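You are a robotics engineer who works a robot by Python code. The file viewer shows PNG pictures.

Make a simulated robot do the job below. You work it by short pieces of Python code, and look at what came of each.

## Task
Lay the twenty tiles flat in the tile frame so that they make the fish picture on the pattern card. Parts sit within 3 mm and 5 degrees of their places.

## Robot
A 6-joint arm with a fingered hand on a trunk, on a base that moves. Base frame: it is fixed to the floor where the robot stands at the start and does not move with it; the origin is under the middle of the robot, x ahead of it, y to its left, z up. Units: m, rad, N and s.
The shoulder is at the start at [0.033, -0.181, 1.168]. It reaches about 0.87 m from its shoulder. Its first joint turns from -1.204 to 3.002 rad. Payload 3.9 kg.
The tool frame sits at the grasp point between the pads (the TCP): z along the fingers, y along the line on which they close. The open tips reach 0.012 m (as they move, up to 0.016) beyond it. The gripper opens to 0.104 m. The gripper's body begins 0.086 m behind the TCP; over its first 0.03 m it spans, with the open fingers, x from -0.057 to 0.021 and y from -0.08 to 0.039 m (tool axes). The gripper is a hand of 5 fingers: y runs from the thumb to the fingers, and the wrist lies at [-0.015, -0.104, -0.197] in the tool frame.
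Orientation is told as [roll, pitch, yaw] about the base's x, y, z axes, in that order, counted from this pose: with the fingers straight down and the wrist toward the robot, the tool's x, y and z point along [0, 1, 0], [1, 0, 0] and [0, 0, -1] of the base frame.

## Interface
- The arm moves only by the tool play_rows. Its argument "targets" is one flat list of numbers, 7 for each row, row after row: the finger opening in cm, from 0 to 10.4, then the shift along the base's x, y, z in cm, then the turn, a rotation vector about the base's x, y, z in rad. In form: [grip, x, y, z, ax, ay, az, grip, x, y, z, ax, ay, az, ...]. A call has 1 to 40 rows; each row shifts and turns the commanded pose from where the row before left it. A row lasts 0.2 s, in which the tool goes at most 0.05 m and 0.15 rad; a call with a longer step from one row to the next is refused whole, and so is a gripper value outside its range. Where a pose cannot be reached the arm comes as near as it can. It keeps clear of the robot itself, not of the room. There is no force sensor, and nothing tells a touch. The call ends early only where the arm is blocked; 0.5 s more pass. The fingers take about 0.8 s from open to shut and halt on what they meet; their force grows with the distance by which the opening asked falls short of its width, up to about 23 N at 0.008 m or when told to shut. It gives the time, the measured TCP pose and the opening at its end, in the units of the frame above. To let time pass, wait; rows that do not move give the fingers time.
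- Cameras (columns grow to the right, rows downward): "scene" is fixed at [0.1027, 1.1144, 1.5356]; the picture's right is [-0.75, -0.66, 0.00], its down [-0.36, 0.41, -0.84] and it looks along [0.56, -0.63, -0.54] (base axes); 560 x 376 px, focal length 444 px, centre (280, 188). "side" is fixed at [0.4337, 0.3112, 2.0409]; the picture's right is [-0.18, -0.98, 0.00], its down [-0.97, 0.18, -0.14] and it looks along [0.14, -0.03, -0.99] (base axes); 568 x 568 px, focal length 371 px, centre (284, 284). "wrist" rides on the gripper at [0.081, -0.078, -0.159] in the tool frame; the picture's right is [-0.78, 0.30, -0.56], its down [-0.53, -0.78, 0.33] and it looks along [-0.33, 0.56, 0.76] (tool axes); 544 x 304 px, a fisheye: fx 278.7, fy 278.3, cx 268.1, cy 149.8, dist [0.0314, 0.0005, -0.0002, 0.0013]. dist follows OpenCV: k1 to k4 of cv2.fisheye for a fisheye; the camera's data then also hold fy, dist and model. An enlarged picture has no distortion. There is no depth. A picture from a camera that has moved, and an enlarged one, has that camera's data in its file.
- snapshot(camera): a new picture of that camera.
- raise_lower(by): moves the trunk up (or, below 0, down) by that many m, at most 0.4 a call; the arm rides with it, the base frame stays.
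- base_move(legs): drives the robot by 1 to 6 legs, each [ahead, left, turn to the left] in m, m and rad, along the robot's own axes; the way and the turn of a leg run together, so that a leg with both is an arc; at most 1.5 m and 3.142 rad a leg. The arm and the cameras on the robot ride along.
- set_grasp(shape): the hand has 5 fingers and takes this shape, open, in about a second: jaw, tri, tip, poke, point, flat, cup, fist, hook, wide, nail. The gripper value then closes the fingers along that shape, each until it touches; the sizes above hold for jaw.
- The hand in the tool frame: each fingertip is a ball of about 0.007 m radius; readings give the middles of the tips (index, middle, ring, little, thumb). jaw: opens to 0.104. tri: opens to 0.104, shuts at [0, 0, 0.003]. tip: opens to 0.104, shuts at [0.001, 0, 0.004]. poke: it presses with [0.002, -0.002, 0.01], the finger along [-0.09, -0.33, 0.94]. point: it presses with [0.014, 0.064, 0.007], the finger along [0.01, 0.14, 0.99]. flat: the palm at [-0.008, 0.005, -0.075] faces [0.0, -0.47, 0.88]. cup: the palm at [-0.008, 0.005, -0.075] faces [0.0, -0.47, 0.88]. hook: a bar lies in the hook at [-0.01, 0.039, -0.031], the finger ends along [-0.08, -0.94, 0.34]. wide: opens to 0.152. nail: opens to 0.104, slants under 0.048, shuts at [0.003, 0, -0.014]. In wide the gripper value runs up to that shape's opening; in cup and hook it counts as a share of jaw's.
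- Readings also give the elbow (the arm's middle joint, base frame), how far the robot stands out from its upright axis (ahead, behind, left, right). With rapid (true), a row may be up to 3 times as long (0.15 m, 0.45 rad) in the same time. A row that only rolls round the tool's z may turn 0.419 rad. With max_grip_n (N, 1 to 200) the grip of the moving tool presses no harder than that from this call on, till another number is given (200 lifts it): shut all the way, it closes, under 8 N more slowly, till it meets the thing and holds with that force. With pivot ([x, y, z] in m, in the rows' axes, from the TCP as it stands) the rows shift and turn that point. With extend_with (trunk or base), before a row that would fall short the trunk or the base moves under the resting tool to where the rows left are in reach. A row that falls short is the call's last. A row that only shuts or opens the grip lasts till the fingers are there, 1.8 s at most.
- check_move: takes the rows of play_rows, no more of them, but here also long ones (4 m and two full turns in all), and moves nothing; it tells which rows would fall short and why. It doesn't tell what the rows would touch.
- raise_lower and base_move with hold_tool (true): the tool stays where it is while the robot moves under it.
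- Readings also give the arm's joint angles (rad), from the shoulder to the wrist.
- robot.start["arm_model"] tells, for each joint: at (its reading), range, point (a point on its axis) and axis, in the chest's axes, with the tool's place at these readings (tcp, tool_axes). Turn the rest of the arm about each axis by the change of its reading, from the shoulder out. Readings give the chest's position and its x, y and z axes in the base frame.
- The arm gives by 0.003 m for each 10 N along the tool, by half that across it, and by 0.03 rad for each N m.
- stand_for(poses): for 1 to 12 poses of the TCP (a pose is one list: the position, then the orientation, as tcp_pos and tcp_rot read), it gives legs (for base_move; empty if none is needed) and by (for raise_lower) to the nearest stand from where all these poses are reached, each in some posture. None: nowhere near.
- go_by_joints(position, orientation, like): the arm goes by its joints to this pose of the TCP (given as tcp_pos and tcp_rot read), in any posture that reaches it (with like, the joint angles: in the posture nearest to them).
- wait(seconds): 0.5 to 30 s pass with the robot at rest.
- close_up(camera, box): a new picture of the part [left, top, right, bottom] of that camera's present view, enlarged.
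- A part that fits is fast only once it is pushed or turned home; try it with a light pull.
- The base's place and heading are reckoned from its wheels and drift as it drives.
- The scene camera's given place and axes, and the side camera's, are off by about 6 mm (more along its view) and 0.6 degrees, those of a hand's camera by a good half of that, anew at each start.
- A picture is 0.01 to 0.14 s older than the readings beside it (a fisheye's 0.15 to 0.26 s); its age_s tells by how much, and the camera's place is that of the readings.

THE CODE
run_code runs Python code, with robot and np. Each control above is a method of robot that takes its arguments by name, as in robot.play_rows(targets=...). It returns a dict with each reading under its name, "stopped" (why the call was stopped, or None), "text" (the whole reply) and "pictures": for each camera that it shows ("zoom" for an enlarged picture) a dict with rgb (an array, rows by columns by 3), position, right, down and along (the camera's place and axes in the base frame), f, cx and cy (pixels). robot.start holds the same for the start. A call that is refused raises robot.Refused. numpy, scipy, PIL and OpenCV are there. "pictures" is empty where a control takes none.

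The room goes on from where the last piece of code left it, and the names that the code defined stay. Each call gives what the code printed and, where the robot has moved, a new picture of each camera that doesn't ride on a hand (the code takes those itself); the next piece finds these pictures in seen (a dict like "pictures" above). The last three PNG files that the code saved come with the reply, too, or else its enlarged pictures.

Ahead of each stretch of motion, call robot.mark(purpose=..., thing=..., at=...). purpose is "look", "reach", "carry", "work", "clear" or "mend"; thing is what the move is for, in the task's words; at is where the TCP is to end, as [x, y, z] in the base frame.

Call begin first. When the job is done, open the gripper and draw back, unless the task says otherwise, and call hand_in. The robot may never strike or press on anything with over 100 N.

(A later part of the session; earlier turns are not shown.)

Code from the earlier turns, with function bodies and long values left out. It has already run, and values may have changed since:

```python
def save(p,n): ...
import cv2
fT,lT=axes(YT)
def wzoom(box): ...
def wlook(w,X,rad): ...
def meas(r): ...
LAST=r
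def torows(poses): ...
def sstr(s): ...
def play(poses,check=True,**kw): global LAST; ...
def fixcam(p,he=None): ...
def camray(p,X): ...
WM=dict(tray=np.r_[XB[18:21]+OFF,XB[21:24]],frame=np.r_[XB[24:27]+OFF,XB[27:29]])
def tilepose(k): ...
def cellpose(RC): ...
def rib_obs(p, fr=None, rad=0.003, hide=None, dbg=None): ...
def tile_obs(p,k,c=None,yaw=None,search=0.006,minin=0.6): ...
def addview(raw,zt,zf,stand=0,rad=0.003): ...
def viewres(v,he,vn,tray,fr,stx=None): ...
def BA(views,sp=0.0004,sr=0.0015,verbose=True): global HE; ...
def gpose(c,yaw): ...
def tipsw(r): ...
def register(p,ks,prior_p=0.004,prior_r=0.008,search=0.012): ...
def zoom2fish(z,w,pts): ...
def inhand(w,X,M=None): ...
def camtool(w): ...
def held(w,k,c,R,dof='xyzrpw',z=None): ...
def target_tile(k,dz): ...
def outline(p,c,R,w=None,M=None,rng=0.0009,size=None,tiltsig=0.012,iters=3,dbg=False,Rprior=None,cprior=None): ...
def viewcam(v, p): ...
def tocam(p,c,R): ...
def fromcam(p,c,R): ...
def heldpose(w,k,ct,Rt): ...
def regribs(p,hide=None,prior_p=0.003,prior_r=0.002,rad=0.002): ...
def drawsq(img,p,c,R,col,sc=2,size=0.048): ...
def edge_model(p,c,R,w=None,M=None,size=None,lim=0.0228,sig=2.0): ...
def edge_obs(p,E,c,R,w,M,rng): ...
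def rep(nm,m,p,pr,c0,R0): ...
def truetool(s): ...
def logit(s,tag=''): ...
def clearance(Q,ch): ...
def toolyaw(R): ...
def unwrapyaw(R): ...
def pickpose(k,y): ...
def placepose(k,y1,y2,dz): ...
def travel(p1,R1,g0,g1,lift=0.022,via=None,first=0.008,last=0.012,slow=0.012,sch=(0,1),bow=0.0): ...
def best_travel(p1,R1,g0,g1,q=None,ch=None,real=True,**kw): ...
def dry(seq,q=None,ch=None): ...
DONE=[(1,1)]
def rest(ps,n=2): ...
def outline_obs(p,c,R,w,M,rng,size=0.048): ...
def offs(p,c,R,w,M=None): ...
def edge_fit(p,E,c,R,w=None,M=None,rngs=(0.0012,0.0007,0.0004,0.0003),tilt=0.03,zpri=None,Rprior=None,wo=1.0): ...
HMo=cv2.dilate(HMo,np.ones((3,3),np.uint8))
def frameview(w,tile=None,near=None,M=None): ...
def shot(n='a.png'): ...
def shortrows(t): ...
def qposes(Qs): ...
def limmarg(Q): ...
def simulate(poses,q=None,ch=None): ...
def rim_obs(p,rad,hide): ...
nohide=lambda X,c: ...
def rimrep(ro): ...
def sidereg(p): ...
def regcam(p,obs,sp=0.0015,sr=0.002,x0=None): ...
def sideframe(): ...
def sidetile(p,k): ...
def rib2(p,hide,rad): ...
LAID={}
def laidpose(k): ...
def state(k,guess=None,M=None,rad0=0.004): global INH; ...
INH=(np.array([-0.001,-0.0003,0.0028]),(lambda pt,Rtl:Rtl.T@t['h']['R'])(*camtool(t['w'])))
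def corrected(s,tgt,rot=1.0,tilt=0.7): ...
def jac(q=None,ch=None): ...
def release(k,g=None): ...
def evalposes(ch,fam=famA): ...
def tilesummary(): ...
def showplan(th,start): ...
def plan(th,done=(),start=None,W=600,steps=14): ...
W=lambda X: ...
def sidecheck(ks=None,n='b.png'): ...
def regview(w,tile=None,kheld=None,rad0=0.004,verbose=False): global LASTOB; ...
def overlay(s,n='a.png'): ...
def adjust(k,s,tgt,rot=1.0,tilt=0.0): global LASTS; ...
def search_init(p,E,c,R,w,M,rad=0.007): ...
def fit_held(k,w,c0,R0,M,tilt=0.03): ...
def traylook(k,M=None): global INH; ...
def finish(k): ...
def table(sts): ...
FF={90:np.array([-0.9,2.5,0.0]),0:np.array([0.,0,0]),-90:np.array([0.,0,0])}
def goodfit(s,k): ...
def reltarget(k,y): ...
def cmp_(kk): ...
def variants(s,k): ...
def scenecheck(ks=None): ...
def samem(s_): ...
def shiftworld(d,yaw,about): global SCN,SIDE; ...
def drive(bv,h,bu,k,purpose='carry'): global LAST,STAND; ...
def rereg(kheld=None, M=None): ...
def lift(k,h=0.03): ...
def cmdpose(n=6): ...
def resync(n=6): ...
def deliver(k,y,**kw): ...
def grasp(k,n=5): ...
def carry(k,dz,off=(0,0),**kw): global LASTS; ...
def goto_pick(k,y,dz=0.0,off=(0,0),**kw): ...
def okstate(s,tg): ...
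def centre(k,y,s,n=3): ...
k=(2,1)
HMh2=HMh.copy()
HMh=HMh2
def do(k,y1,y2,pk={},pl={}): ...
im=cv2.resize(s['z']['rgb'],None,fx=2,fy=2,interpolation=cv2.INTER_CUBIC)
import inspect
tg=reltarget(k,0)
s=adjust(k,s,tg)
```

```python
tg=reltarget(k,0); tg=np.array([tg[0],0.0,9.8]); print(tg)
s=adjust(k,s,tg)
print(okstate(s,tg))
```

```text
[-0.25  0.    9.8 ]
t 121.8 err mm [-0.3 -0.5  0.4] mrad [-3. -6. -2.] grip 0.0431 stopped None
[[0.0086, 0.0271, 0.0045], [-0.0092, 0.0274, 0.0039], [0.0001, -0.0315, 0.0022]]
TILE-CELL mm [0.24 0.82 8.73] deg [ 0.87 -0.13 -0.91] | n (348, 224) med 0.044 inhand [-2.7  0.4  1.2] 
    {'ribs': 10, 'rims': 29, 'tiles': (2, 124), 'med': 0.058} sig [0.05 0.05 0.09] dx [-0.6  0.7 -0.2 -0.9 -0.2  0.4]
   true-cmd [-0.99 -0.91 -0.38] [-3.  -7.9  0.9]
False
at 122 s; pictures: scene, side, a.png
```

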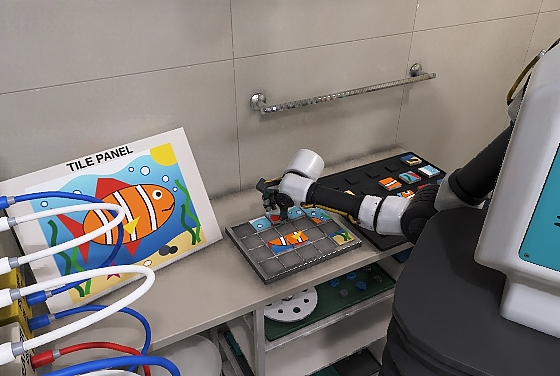

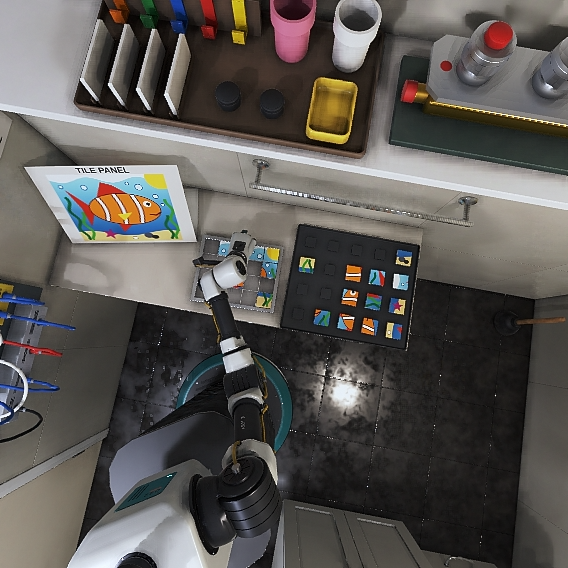

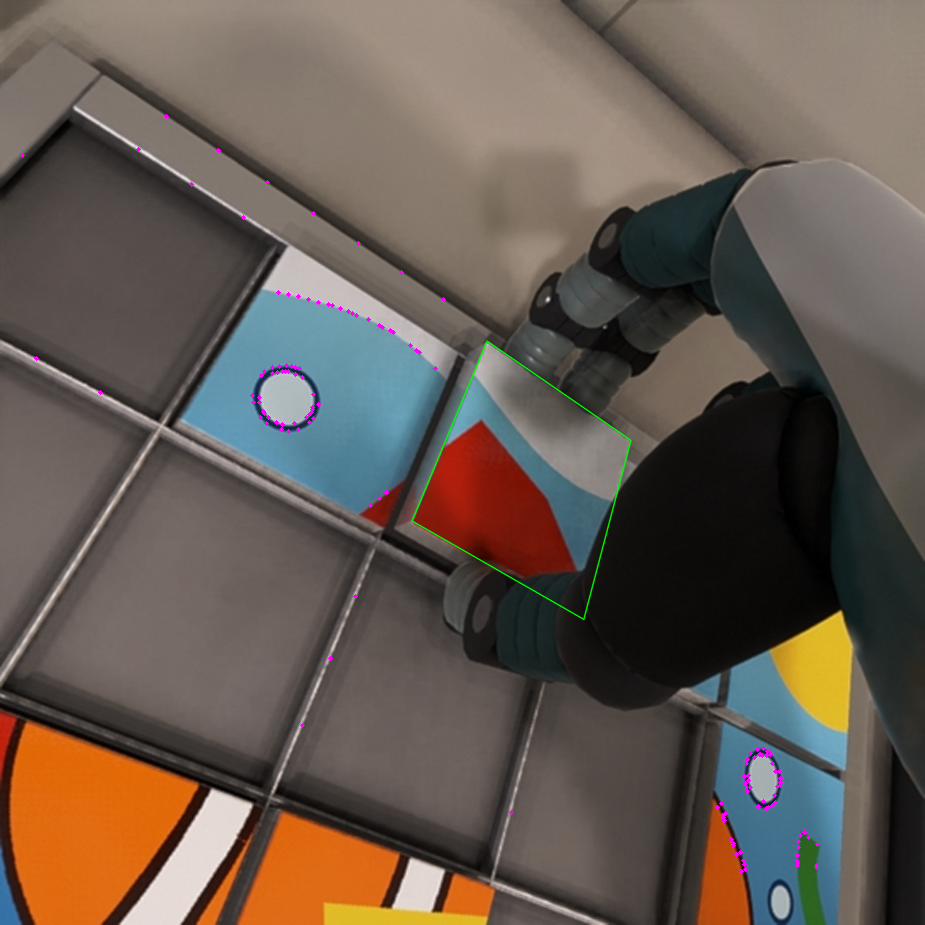

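```python
print(type(s), s.keys() if isinstance(s,dict) else len(s))
for i in range(3):
    s2=state(k)
variants(s2,k)
```

```text
<class 'dict'> dict_keys(['w', 'z', 'c', 'R', 'ct', 'Rt', 'p', 'h', 'd', 'dr', 'dx'])
TILE-CELL mm [0.4  0.68 8.44] deg [ 0.81 -0.17 -0.94] | n (348, 224) med 0.045 inhand [-2.8  0.5  1.5] 
    {'ribs': 10, 'rims': 29, 'tiles': (2, 124), 'med': 0.06} sig [0.05 0.05 0.09] dx [-0.6  0.7 -0.2 -0.9 -0.2  0.4]
TILE-CELL mm [-0.81  1.66 10.53] deg [ 1.6   0.11 -0.73] | n (342, 205) med 0.040 inhand [-1.9 -0.6 -0.7] 
    {'ribs': 10, 'rims': 29, 'tiles': (2, 124), 'med': 0.058} sig [0.05 0.05 0.09] dx [-0.6  0.7 -0.2 -0.9 -0.2  0.4]
TILE-CELL mm [0.14 0.97 8.9 ] deg [ 1.03 -0.05 -0.87] | n (349, 223) med 0.041 inhand [-2.5  0.3  1. ] 
    {'ribs': 10, 'rims': 29, 'tiles': (2, 124), 'med': 0.057} sig [0.05 0.05 0.09] dx [-0.6  0.7 -0.2 -0.9 -0.2  0.4]
all 163 [0.14 0.97 8.9 ] [ 1.03 -0.05 -0.87] med 0.057 [-0.6  0.7 -0.2 -0.9 -0.2  0.4]
ribs 10 [0.16 0.89 8.76] [ 1.01 -0.01 -0.86] med 0.016 [-0.5  0.6 -0.3 -0.8  0.6  0.5]
rims 29 [0.46 1.04 8.4 ] [ 1.08 -0.01 -0.86] med 0.058 [-0.2  0.5 -0.6  0.3  0.1  0.5]
ribs+tiles 134 [0.14 0.97 8.91] [ 1.03 -0.05 -0.87] med 0.054 [-0.6  0.7 -0.2 -0.9 -0.2  0.4]
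rims+tiles 153 [0.18 1.01 8.87] [ 0.99 -0.02 -0.9 ] med 0.051 [-0.4  0.9 -0.2 -1.2  0.4 -0.2]
ribs+rims 39 [0.16 0.95 8.88] [ 1.01 -0.04 -0.85] med 0.034 [-0.6  0.7 -0.2 -1.1  0.1  0.7]
{('rib', 0, np.float64(1.0)): (3, 0.07), ('u', 1, 'i'): (3, 0.21), ('u', 1, 'o'): (7, 0.07), ('v', 1, 'i'): (10, 0.01), ('rib', 1, np.float64(0.5)): (3, -0.03), ('rib', 1, np.float64(-0.5)): (1, -0.08), ('v', 1, 'o'): (9, 0.02), ('rib', 0, np.float64(-1.0)): (3, 0.02), ('t', (0, 0)): (62, 0.06), ('t', (0, 2)): (62, -0.02)}
at 122 s; pictures: 832_zoom.png, 833_zoom.png, 834_zoom.png
```

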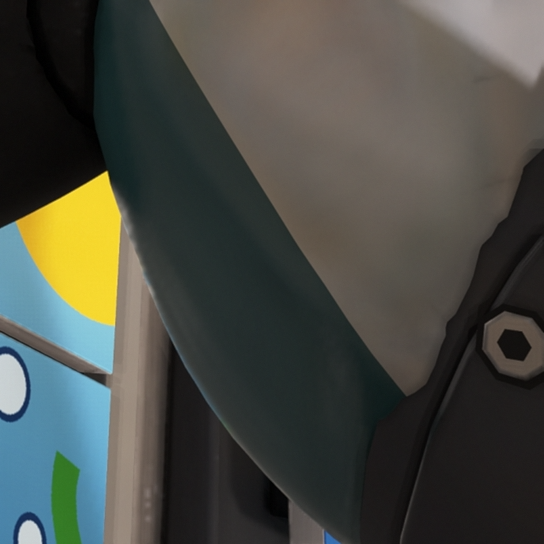

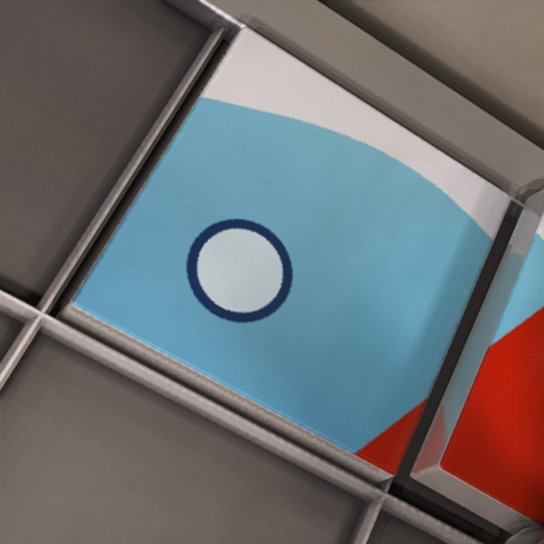

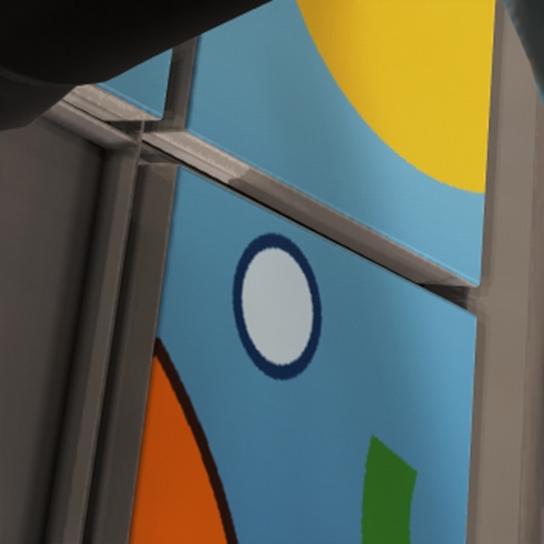

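```python
tg=np.array([0.0,0.0,9.0])
s=adjust(k,s2,tg)
print(okstate(s,tg))
```

```text
t 122.5 err mm [-1.  -1.1  0.3] mrad [-3. -3. -3.] grip 0.0431 stopped None
[[0.0086, 0.0271, 0.0045], [-0.0092, 0.0274, 0.0039], [0.0001, -0.0315, 0.0022]]
TILE-CELL mm [-0.92 -0.05 10.08] deg [1.45 0.27 0.06] | n (348, 220) med 0.044 inhand [-2.  -0.4 -0.4] 
    {'ribs': 11, 'rims': 29, 'tiles': (1, 62), 'med': 0.045} sig [0.11 0.06 0.14] dx [-1.3  0.2 -0.3 -2.   0.2  0. ]
   true-cmd [-1.13 -1.53 -0.62] [-4.4 -5.1 -0.4]
False
at 123 s; pictures: scene, side, a.png
```

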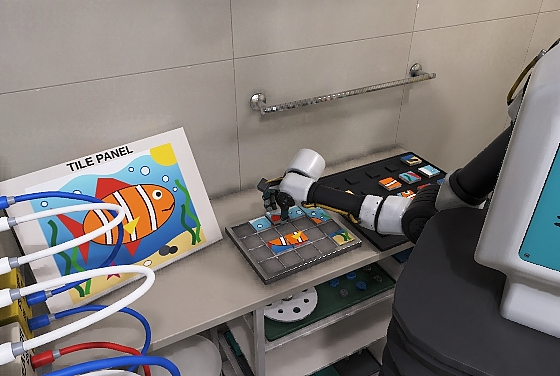

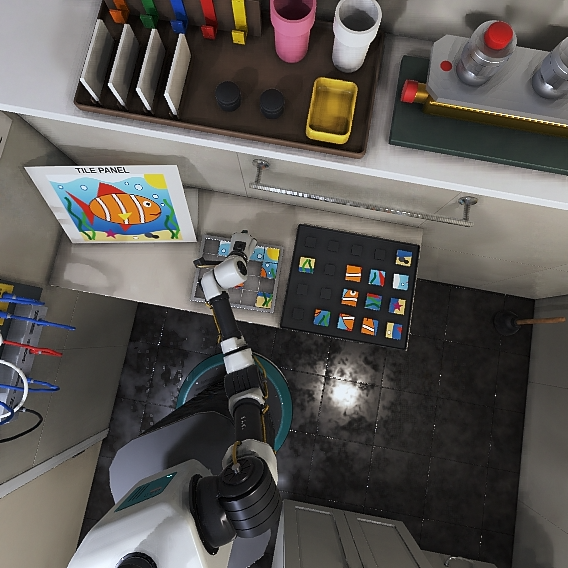

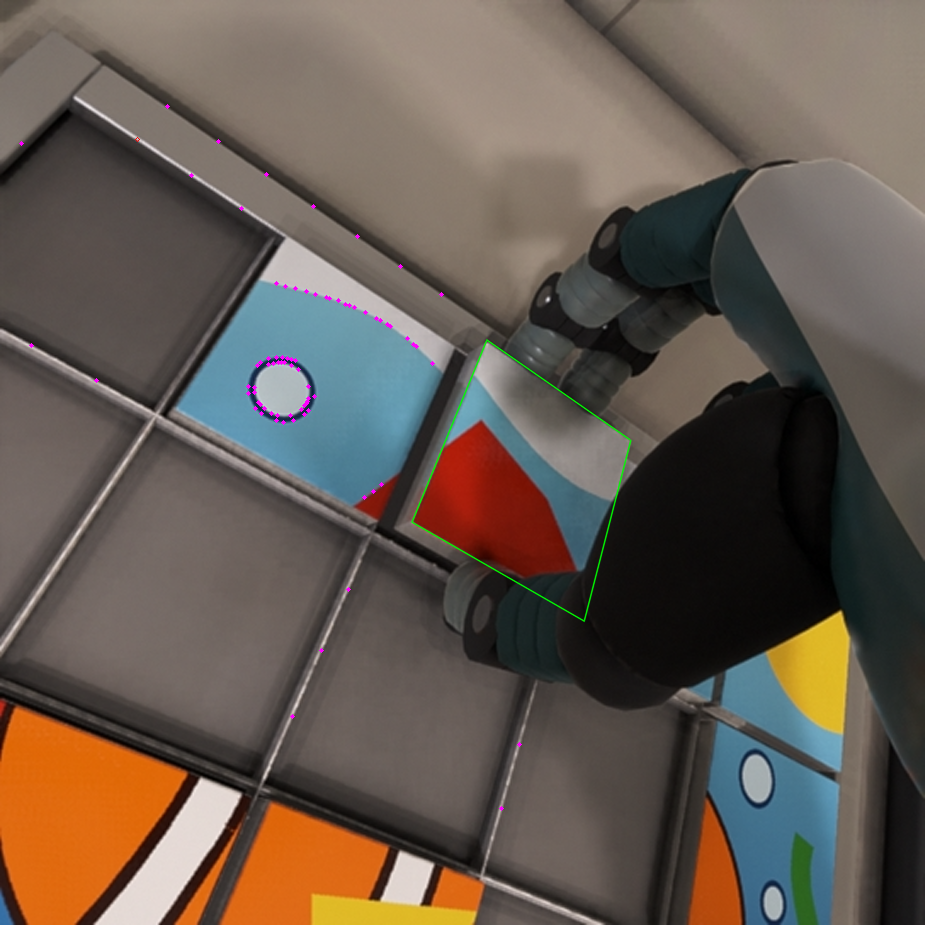

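```python
LASTS=s
finish(k)
```

```text
t 123.7 err mm [-0.9 -1.   0.6] mrad [-3. -3. -3.] grip 0.0561 stopped None
[[0.008, 0.0351, 0.0043], [-0.0085, 0.036, 0.0046], [0.0003, -0.0356, 0.0025]]
TILE-CELL mm [ 0.4   0.18 -0.15] deg [ 0.17 -0.52 -0.84] | n (363, 308) med 0.027 inhand [-1.7  0.6 10.2] 
    {'ribs': 11, 'rims': 30, 'tiles': (1, 61), 'med': 0.048} sig [0.1  0.05 0.14] dx [-1.5  0.2 -0.3 -1.9  0.3  0.7]
   true-cmd [-1.15 -1.46 -0.3 ] [-4.  -5.   0.1]
FLAT
at 124 s; pictures: scene, side, a.png
```

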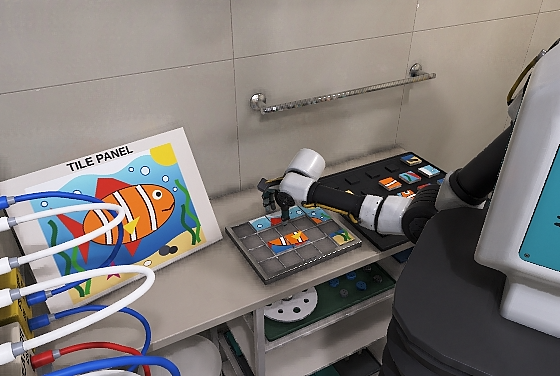

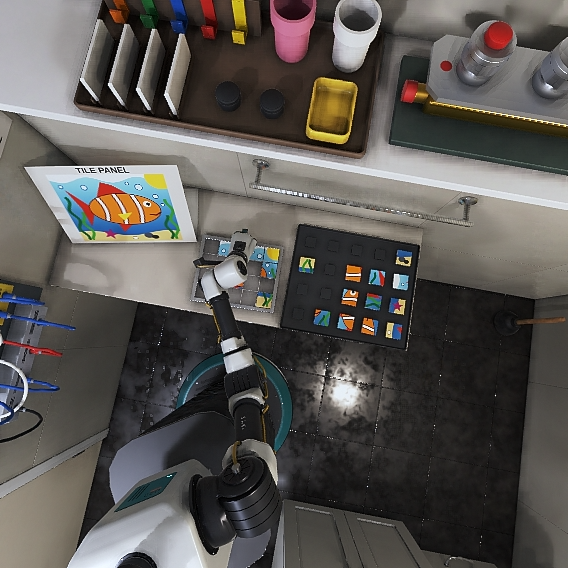

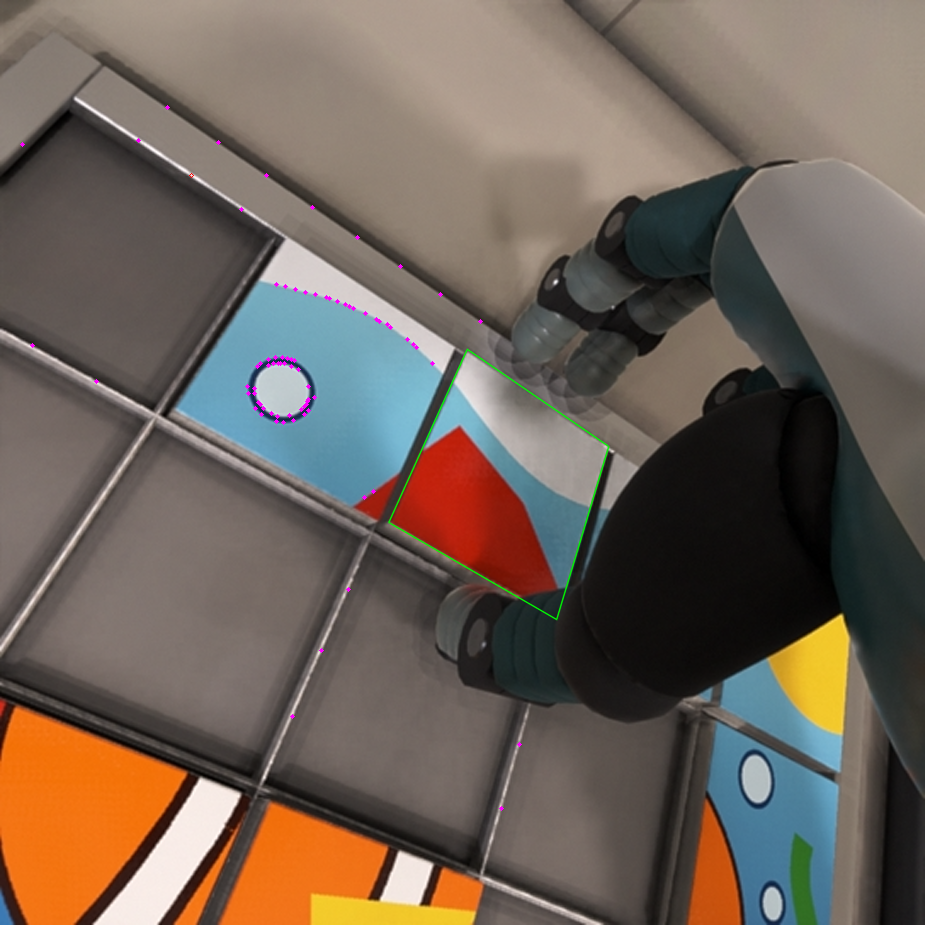

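```python
import inspect
k=(1,2)
s=do(k,0,90)
```

```text
resync [-0.6 -0.4  0.3]
13 err 0.000 lim 0.470 clear 0.125 sv 0.061 dq 0.113 ((0, 1), 0)
t 127.3 err mm [-0.9  0.   0.3] mrad [ 3. -0. -0.] grip 0.0562 stopped None
[[0.008, 0.0351, 0.0043], [-0.0085, 0.036, 0.0046], [0.0003, -0.0356, 0.0025]]
tile in tool mm [1.5 1.6 3.3] yaw -0.24 vs model [ 1.1  2.4 -1.1] n (677, 351) 677 med 0.049 read-cmd [-1.   0.6 -1.4]
side (2, 1) (0, 2) [0.16 0.2 ] -1.25 (364, 380) med 0.083 
scene (2, 1) (0, 2) height mm 0.06 across -0.06 364 / 364 med 0.17
t 128.7 err mm [-0.8 -0.1  0.4] mrad [ 3. -0. -0.] grip 0.044 stopped None
[[0.0094, 0.0277, 0.0037], [-0.0079, 0.0286, 0.0045], [-0.0001, -0.0309, 0.0023]]
tile in tool mm [-0.3  0.7  3.8] yaw -0.25 vs model [ 0.3  0.6 -1.6] n (677, 292) 677 med 0.053 read-cmd [-0.9  0.6 -1.4]
16 err 0.000 lim 0.593 clear 0.108 sv 0.062 dq 0.176 ((0, 1), 0)
t 133.1 err mm [ 1.3 -0.8 -0.5] mrad [ 2.  4. -6.] grip 0.0426 stopped None
[[0.0082, 0.0278, 0.0034], [-0.0088, 0.0284, 0.0037], [-0.0001, -0.0309, 0.0023]]
TILE-CELL mm [ 0.11 -1.46  7.75] deg [ 1.14  0.78 -0.73] | n (677, 283) med 0.050 inhand [-0.4  0.1  4.2] 
    {'ribs': 16, 'rims': 54, 'tiles': (4, 342), 'med': 0.044} sig [0.03 0.03 0.06] dx [-1.5  0.7  0.9 -0.6 -0.   0.9]
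   true-cmd [-0.02 -1.37  0.12] [ 1.5  2.2 -3.6]
target [0.  0.  3.6]
t 133.9 err mm [ 1.6 -1.6 -0.3] mrad [1. 5. 0.] grip 0.0426 stopped None
[[0.0082, 0.0278, 0.0034], [-0.0088, 0.0284, 0.0037], [-0.0001, -0.0309, 0.0023]]
TILE-CELL mm [-0.33 -0.81  3.43] deg [1.16 0.92 0.29] | n (677, 286) med 0.049 inhand [-0.4  0.2  4.3] 
    {'ribs': 16, 'rims': 55, 'tiles': (4, 344), 'med': 0.042} sig [0.03 0.03 0.05] dx [-2.1  0.7  1.   1.  -1.   0.9]
   true-cmd [-0.35 -2.27  0.1 ] [1.4 4.2 1.2]
t 134.6 err mm [ 1.5 -1.1  0.9] mrad [ 3.  7. -2.] grip 0.0422 stopped None
[[0.0084, 0.0287, 0.0044], [-0.0088, 0.0284, 0.0037], [-0.0012, -0.0303, 0.0022]]
TILE-CELL mm [-0.4  -0.28  3.39] deg [1.01 0.59 0.54] | n (677, 277) med 0.048 inhand [-0.5  0.1  4.2] 
    {'ribs': 16, 'rims': 54, 'tiles': (4, 347), 'med': 0.042} sig [0.03 0.03 0.05] dx [-2.3 -1.1  0.5  0.4 -1.8  1.4]
   true-cmd [-0.85 -2.52 -0.19] [1.2 4.1 0.7]
t 136.0 err mm [ 1.5 -1.   1.1] mrad [ 3.  8. -2.] grip 0.0568 stopped None
[[0.0091, 0.0354, 0.0038], [-0.009, 0.0344, 0.004], [-0.0002, -0.0359, 0.0033]]
TILE-CELL mm [ 0.37 -0.06 -0.54] deg [-0.   -0.18 -0.14] | n (677, 338) med 0.043 inhand [-0.9  0.   8.3] 
    {'ribs': 16, 'rims': 55, 'tiles': (4, 349), 'med': 0.04} sig [0.03 0.03 0.05] dx [-1.9 -1.2  0.5  0.5 -2.   1.7]
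   true-cmd [-0.37 -2.28 -0.08] [1.5 4.  1. ]
FLAT
at 136 s; pictures: scene, side, b.png, c.png, a.png
```

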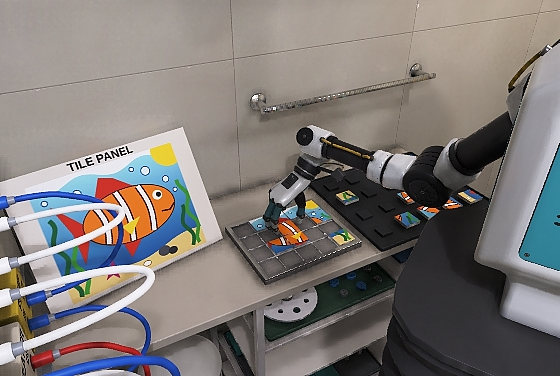

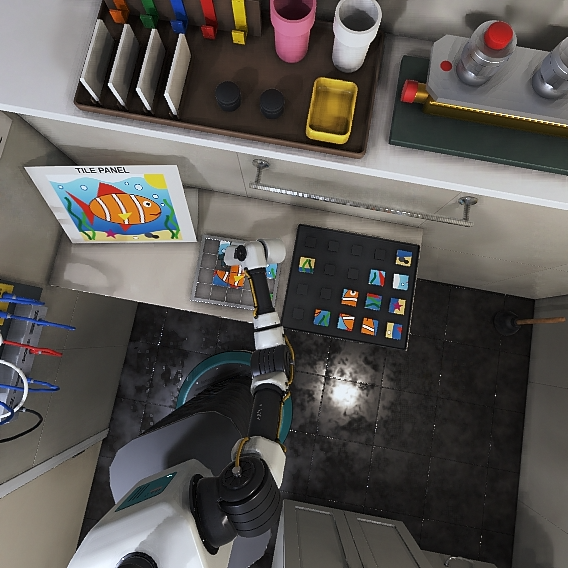

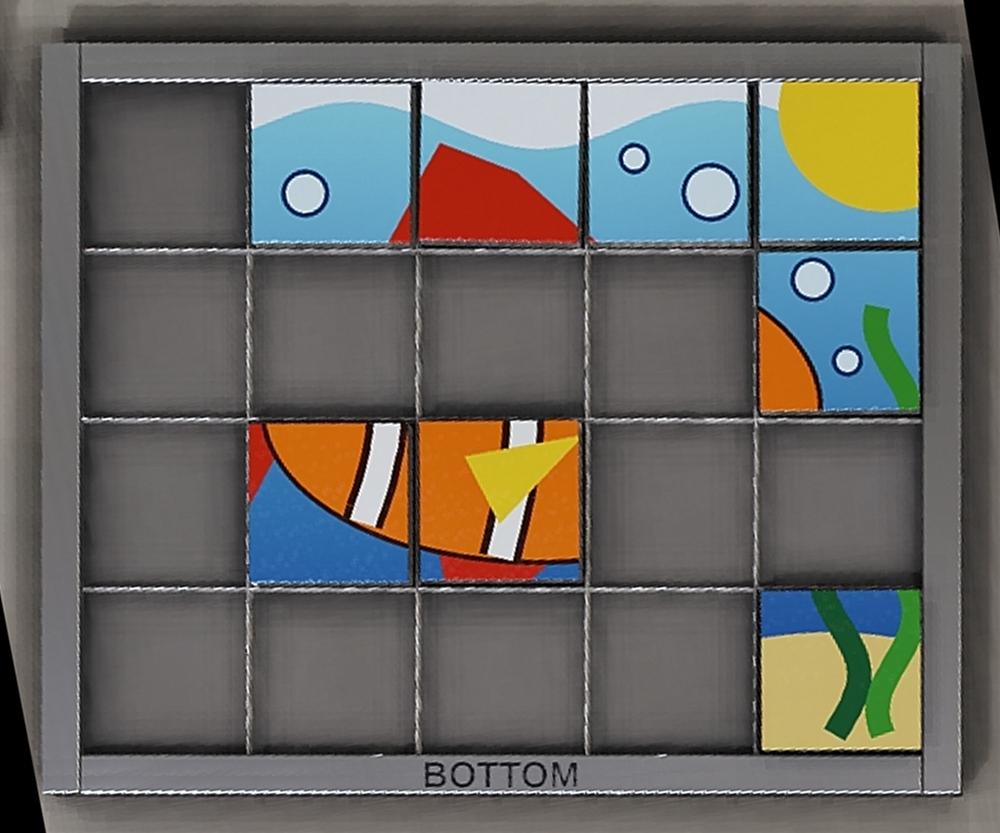

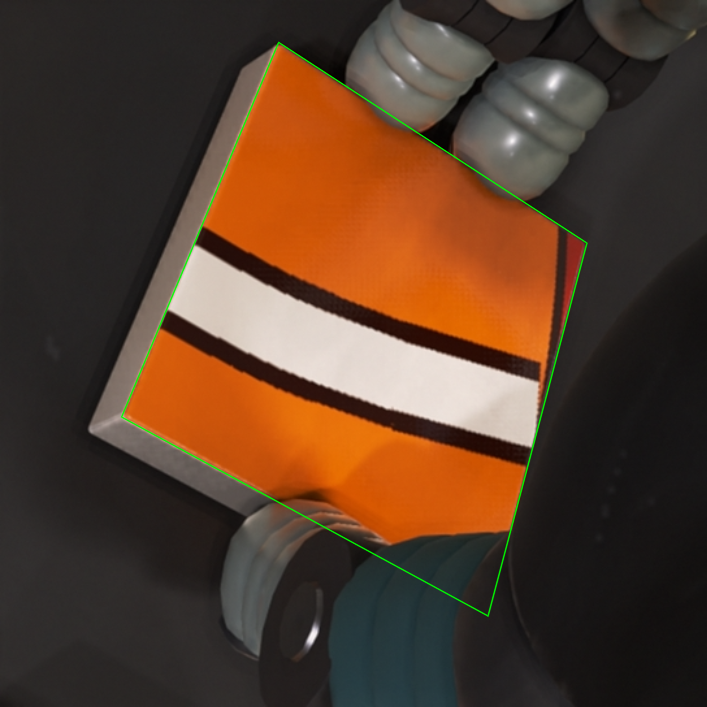

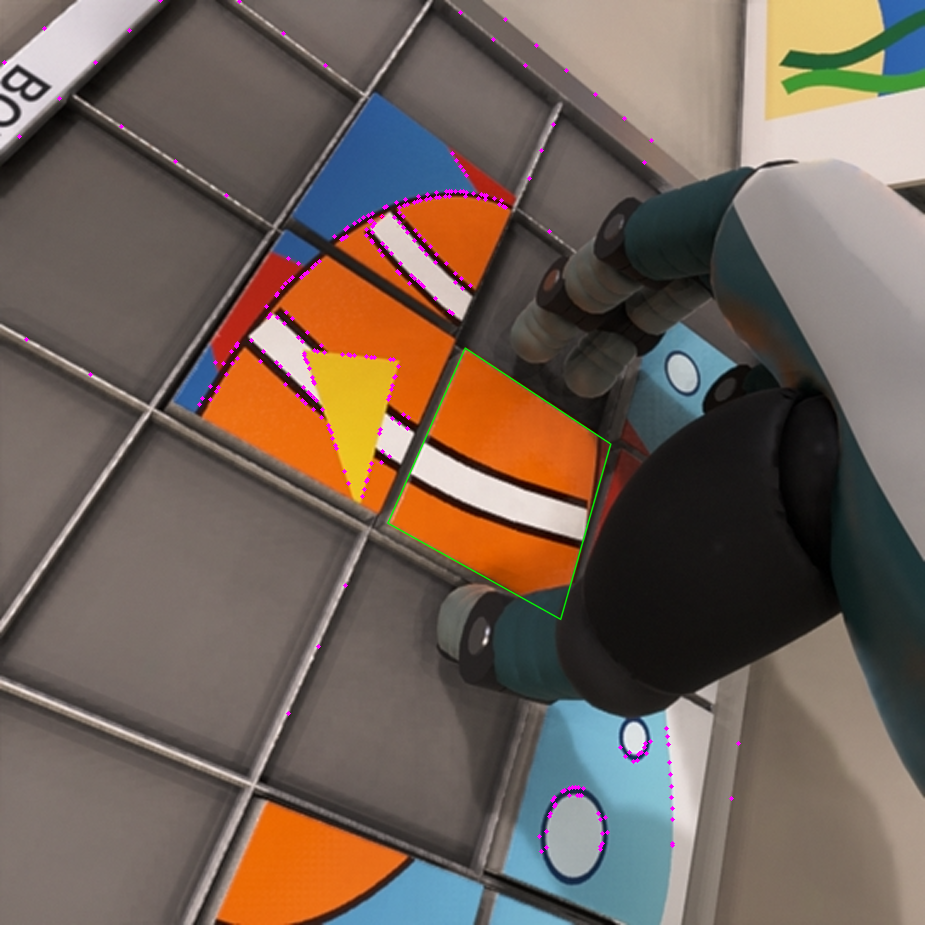

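```python
k=(3,1)
FF[90]=np.array([0.0,1.2,0.0])
s=do(k,90,90)
```

```text
resync [ 0.8  0.1 -0. ]
11 err 0.000 lim 0.583 clear 0.108 sv 0.048 dq 0.229 ((0, 1), 0)
t 139.3 err mm [0.8 1.3 0.5] mrad [ 2. -2. -1.] grip 0.057 stopped None
[[0.0091, 0.0354, 0.0038], [-0.009, 0.0344, 0.004], [-0.0002, -0.0362, 0.0033]]
tile in tool mm [-2.9  2.2  3.7] yaw -0.21 vs model [ 3.4  1.4 -1.2] n (831, 298) 842 med 0.024 read-cmd [ 0.8 -1.3 -1.1]
side (1, 2) (1, 2) [ 0.17 -0.34] -0.2 (677, 366) med 0.092 
scene (1, 2) (1, 2) height mm 0.07 across -0.11 677 / 677 med 0.08
t 140.5 err mm [0.7 1.2 0.3] mrad [ 2. -2. -1.] grip 0.0439 stopped None
[[0.0067, 0.0288, 0.0034], [-0.0094, 0.027, 0.0044], [-0.0001, -0.0321, 0.0035]]
tile in tool mm [-2.1 -1.6  2.8] yaw -0.18 vs model [ 2.5 -2.6 -0.5] n (798, 231) 842 med 0.023 read-cmd [ 0.7 -1.4 -1.3]
9 err 0.000 lim 0.620 clear 0.160 sv 0.045 dq 0.230 ((0, 1), 0)
t 143.4 err mm [ 0.5 -1.2  1. ] mrad [ 1. -0. -3.] grip 0.0431 stopped None
[[0.0089, 0.0274, 0.0046], [-0.0094, 0.027, 0.0044], [-0.0001, -0.0321, 0.0035]]
TILE-CELL mm [-1.28  0.6  10.97] deg [ 0.21  1.24 -0.67] | n (801, 219) med 0.022 inhand [-2.  -1.1  3.4] 
    {'ribs': 9, 'rims': 29, 'tiles': (2, 148), 'med': 0.057} sig [0.1  0.09 0.26] dx [-2.3  1.2  1.1 -0.4 -1.4 -0. ]
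   true-cmd [-1.23 -1.43  0.85] [ 0.8 -2.5 -2.3]
target [0.     0.25   7.1049]
t 144.3 err mm [-0.  -0.6 -0.3] mrad [2. 2. 3.] grip 0.0431 stopped None
[[0.0089, 0.0274, 0.0046], [-0.0094, 0.027, 0.0044], [-0.0001, -0.0321, 0.0035]]
TILE-CELL mm [-0.56 -0.88  6.75] deg [0.22 1.33 0.35] | n (801, 220) med 0.022 inhand [-2.  -1.1  3.3] 
    {'ribs': 9, 'rims': 28, 'tiles': (2, 141), 'med': 0.045} sig [0.1  0.1  0.26] dx [-1.2 -0.3  0.8 -0.1 -1.2  0.9]
   true-cmd [-1.77 -2.54  0.41] [ 1.2 -1.3  3.4]
t 145.0 err mm [ 0.2 -1.   0.4] mrad [2. 2. 3.] grip 0.0431 stopped None
[[0.0089, 0.0274, 0.0046], [-0.0094, 0.027, 0.0044], [-0.0001, -0.0321, 0.0035]]
TILE-CELL mm [-0.28 -0.39  6.79] deg [0.18 1.32 0.45] | n (801, 219) med 0.022 inhand [-2.  -1.1  3.3] 
    {'ribs': 9, 'rims': 28, 'tiles': (3, 141), 'med': 0.049} sig [0.1  0.1  0.26] dx [-2.5 -1.2  0.2 -0.8 -0.5  0.6]
   true-cmd [-2.08 -3.2   0.08] [ 1.2 -1.6  3.7]
t 145.7 err mm [-0.3 -1.4  0.1] mrad [2. 2. 3.] grip 0.0431 stopped None
[[0.0089, 0.0274, 0.0046], [-0.0094, 0.027, 0.0044], [-0.0001, -0.0321, 0.0035]]
TILE-CELL mm [0.17 0.44 7.14] deg [0.2  1.29 0.44] | n (801, 220) med 0.022 inhand [-2.  -1.1  3.3] 
    {'ribs': 9, 'rims': 27, 'tiles': (3, 145), 'med': 0.044} sig [0.1  0.1  0.26] dx [-1.8 -0.7  0.5 -0.5 -0.8  0.7]
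   true-cmd [-1.92 -3.    0.12] [ 1.6 -1.9  3.7]
t 147.1 err mm [-0.3 -1.5  0.2] mrad [2. 2. 3.] grip 0.0559 stopped None
[[0.0091, 0.0353, 0.0035], [-0.0083, 0.0349, 0.0042], [0.0001, -0.0358, 0.0035]]
TILE-CELL mm [-0.04  0.49 -0.04] deg [-0.17 -0.36  0.53] | n (826, 322) med 0.025 inhand [-1.9 -1.1 10.7] 
    {'ribs': 9, 'rims': 28, 'tiles': (3, 144), 'med': 0.052} sig [0.1  0.11 0.26] dx [-1.9 -0.6  0.6 -0.5 -0.9  0.5]
   true-cmd [-1.95 -3.06  0.29] [ 1.6 -2.1  3.5]
FLAT
at 147 s; pictures: scene, side, b.png, c.png, a.png
```

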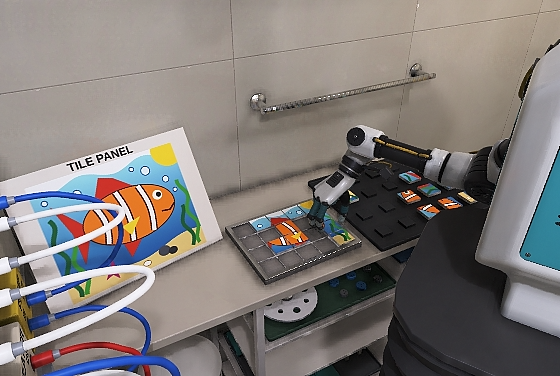

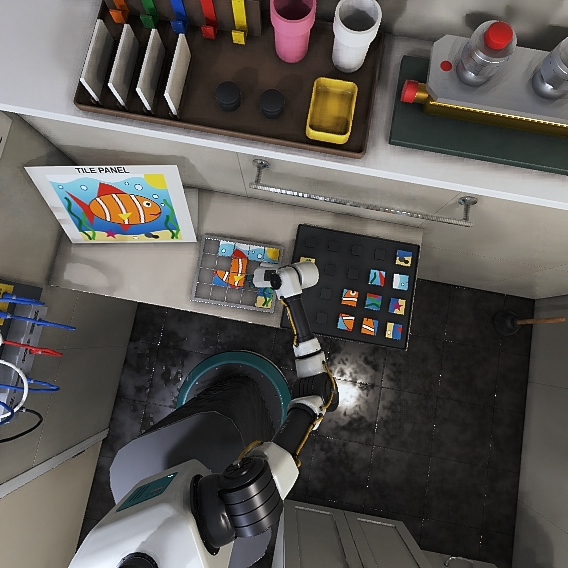

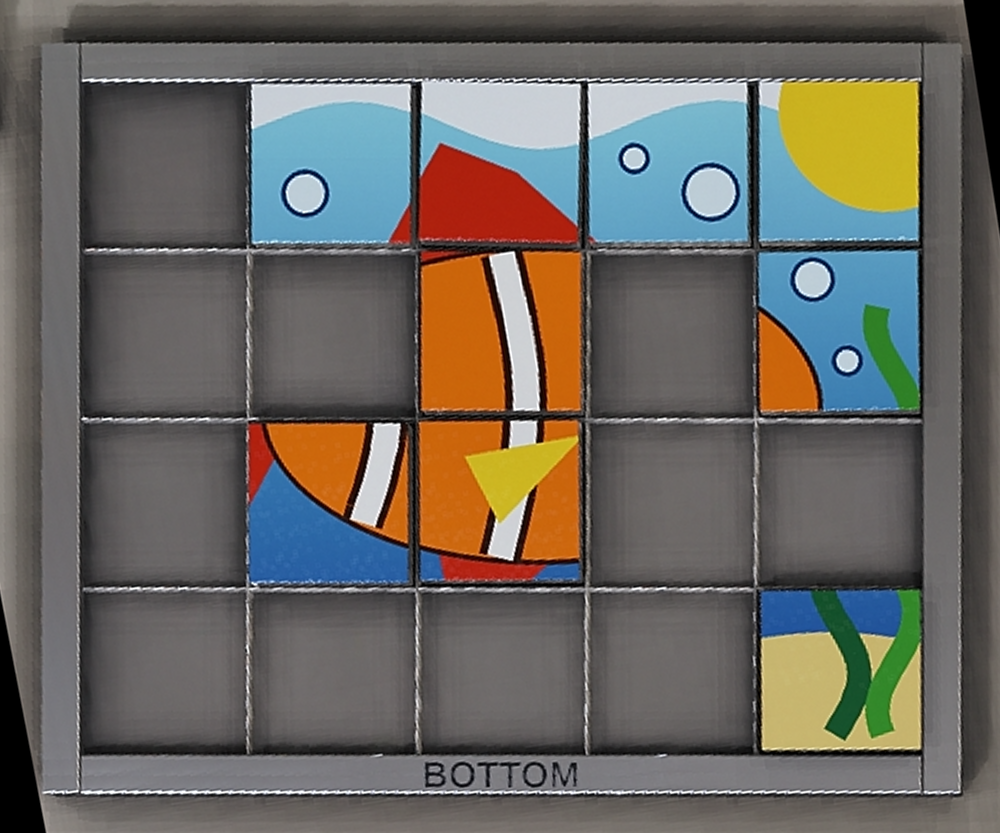

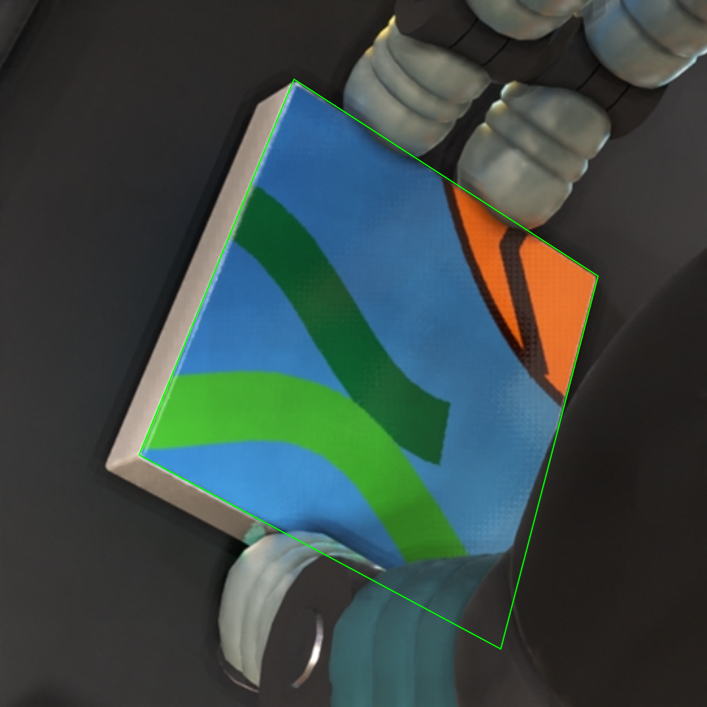

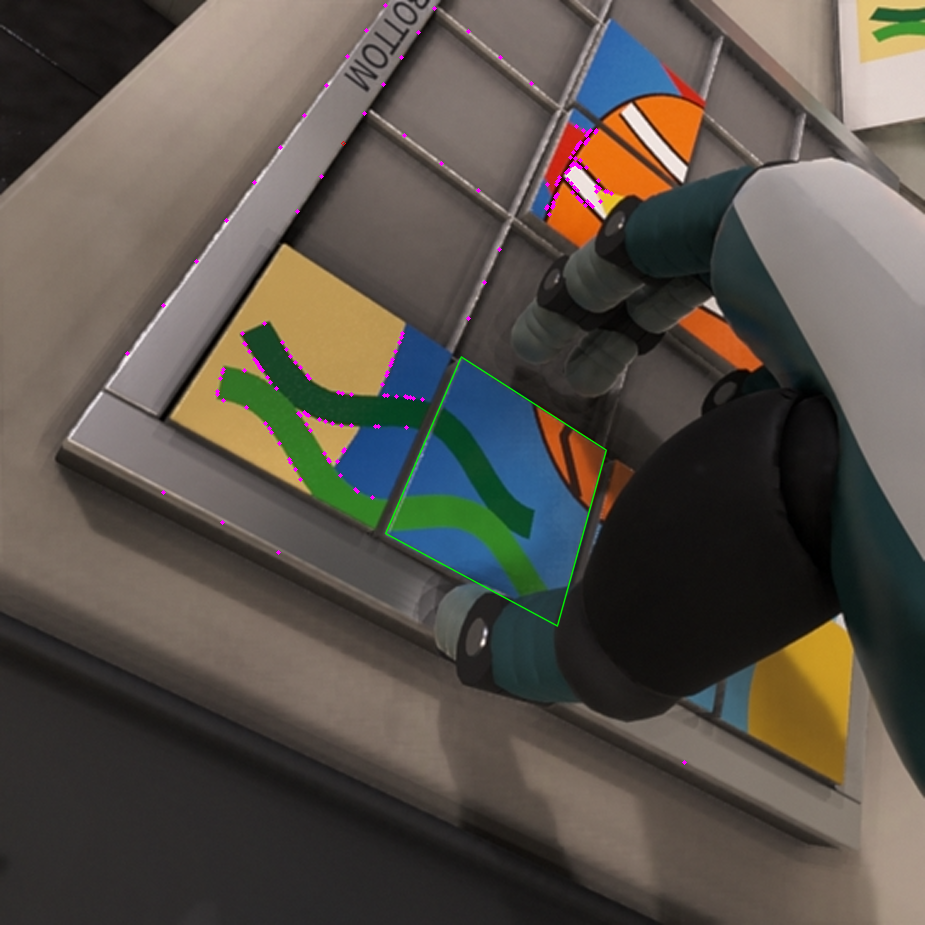

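```python
shiftworld(fT*0.0014+lT*0.0020,0.0,WM['frame'][:3].copy())
FF[90]=np.array([-0.2,0.0,0.0]); FF[0]=np.array([0.0,-0.3,0.0])
k=(3,3)
s=do(k,90,0)
```

```text
12 err 0.000 lim 0.547 clear 0.158 sv 0.033 dq 0.207 ((0, 0.5), 0)
t 150.7 err mm [ 0.2 -0.3  0.8] mrad [ 2. -3.  6.] grip 0.0562 stopped None
[[0.0091, 0.0353, 0.0035], [-0.0083, 0.0349, 0.0042], [0.0001, -0.0358, 0.0035]]
tile in tool mm [-0.5  0.5  3.1] yaw -0.5 vs model [ 0.9 -0.3  0.4] n (876, 313) 876 med 0.041 read-cmd [ 0.7 -1.3 -0.1]
side (3, 1) (2, 4) [-0.26  0.47] 0.66 (842, 370) med 0.055 
scene (3, 1) (2, 4) height mm 0.13 across -0.04 842 / 842 med 0.06
t 152.0 err mm [0.3 0.  0.7] mrad [ 4. -3.  6.] grip 0.0428 stopped None
[[0.0096, 0.0286, 0.0044], [-0.0097, 0.0276, 0.0039], [-0.0005, -0.0315, 0.0026]]
tile in tool mm [-1.   0.7  4.1] yaw -0.44 vs model [ 1.4  0.2 -0.7] n (876, 269) 876 med 0.044 read-cmd [ 0.7 -1.  -0.2]
20 err 0.000 lim 0.170 clear 0.192 sv 0.035 dq 0.257 ((0.5, 1), 0)
t 157.3 err mm [-0.1  0.1 -0.2] mrad [ 6. -4.  3.] grip 0.0428 stopped None
[[0.0096, 0.0286, 0.0044], [-0.0097, 0.0276, 0.0039], [-0.0005, -0.0315, 0.0026]]
TILE-CELL mm [-0.15  2.75  8.71] deg [0.74 0.02 0.37] | n (876, 275) med 0.042 inhand [-0.9  0.2  4.4] 
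    {'ribs': 18, 'rims': 57, 'tiles': (7, 492), 'med': 0.054} sig [0.04 0.04 0.06] dx [ 1.   3.8  2.7 -2.3 -1.5  1.9]
   true-cmd [0.24 2.91 1.02] [ 2.1 -5.1  4.4]
target [0.  0.  3.6]
t 158.1 err mm [ 0.1  1.8 -1.3] mrad [ 6. -4.  3.] grip 0.0428 stopped None
[[0.0096, 0.0286, 0.0044], [-0.0097, 0.0276, 0.0039], [-0.0005, -0.0315, 0.0026]]
TILE-CELL mm [ 0.03 -1.08  2.21] deg [0.09 0.21 0.17] | n (876, 281) med 0.036 inhand [-0.8  0.3  4.5] 
    {'ribs': 18, 'rims': 54, 'tiles': (7, 488), 'med': 0.055} sig [0.04 0.04 0.05] dx [ 0.4  2.1  0.4  0.1 -2.8  0.8]
   true-cmd [ 0.23  1.71 -0.37] [ 1.6 -5.   4.3]
t 158.8 err mm [ 0.4 -0.6  0.1] mrad [ 6. -4.  3.] grip 0.0428 stopped None
[[0.0096, 0.0286, 0.0044], [-0.0097, 0.0276, 0.0039], [-0.0005, -0.0315, 0.0026]]
TILE-CELL mm [-0.01  0.27  3.43] deg [0.66 0.14 0.23] | n (876, 282) med 0.036 inhand [-0.8  0.3  4.5] 
    {'ribs': 18, 'rims': 56, 'tiles': (7, 488), 'med': 0.046} sig [0.04 0.03 0.06] dx [ 0.2  2.4 -0.5 -1.9 -2.2  1.6]
   true-cmd [ 0.21  2.04 -0.45] [ 2.2 -4.6  4. ]
t 160.2 err mm [ 0.3 -0.7  0.2] mrad [ 6. -4.  3.] grip 0.0562 stopped None
[[0.0095, 0.0347, 0.0041], [-0.0085, 0.0349, 0.0038], [-0.0001, -0.0364, 0.0027]]
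TILE-CELL mm [ 0.24  0.36 -0.64] deg [-0.29  0.22 -0.08] | n (876, 347) med 0.040 inhand [-0.8  0.5  8.8] 
    {'ribs': 18, 'rims': 56, 'tiles': (7, 486), 'med': 0.048} sig [0.04 0.03 0.05] dx [ 0.3  2.6 -0.5 -2.2 -2.1  1.8]
   true-cmd [ 0.16  2.06 -0.31] [ 1.9 -4.6  4.2]
FLAT
at 160 s; pictures: scene, side, b.png, c.png, a.png
```

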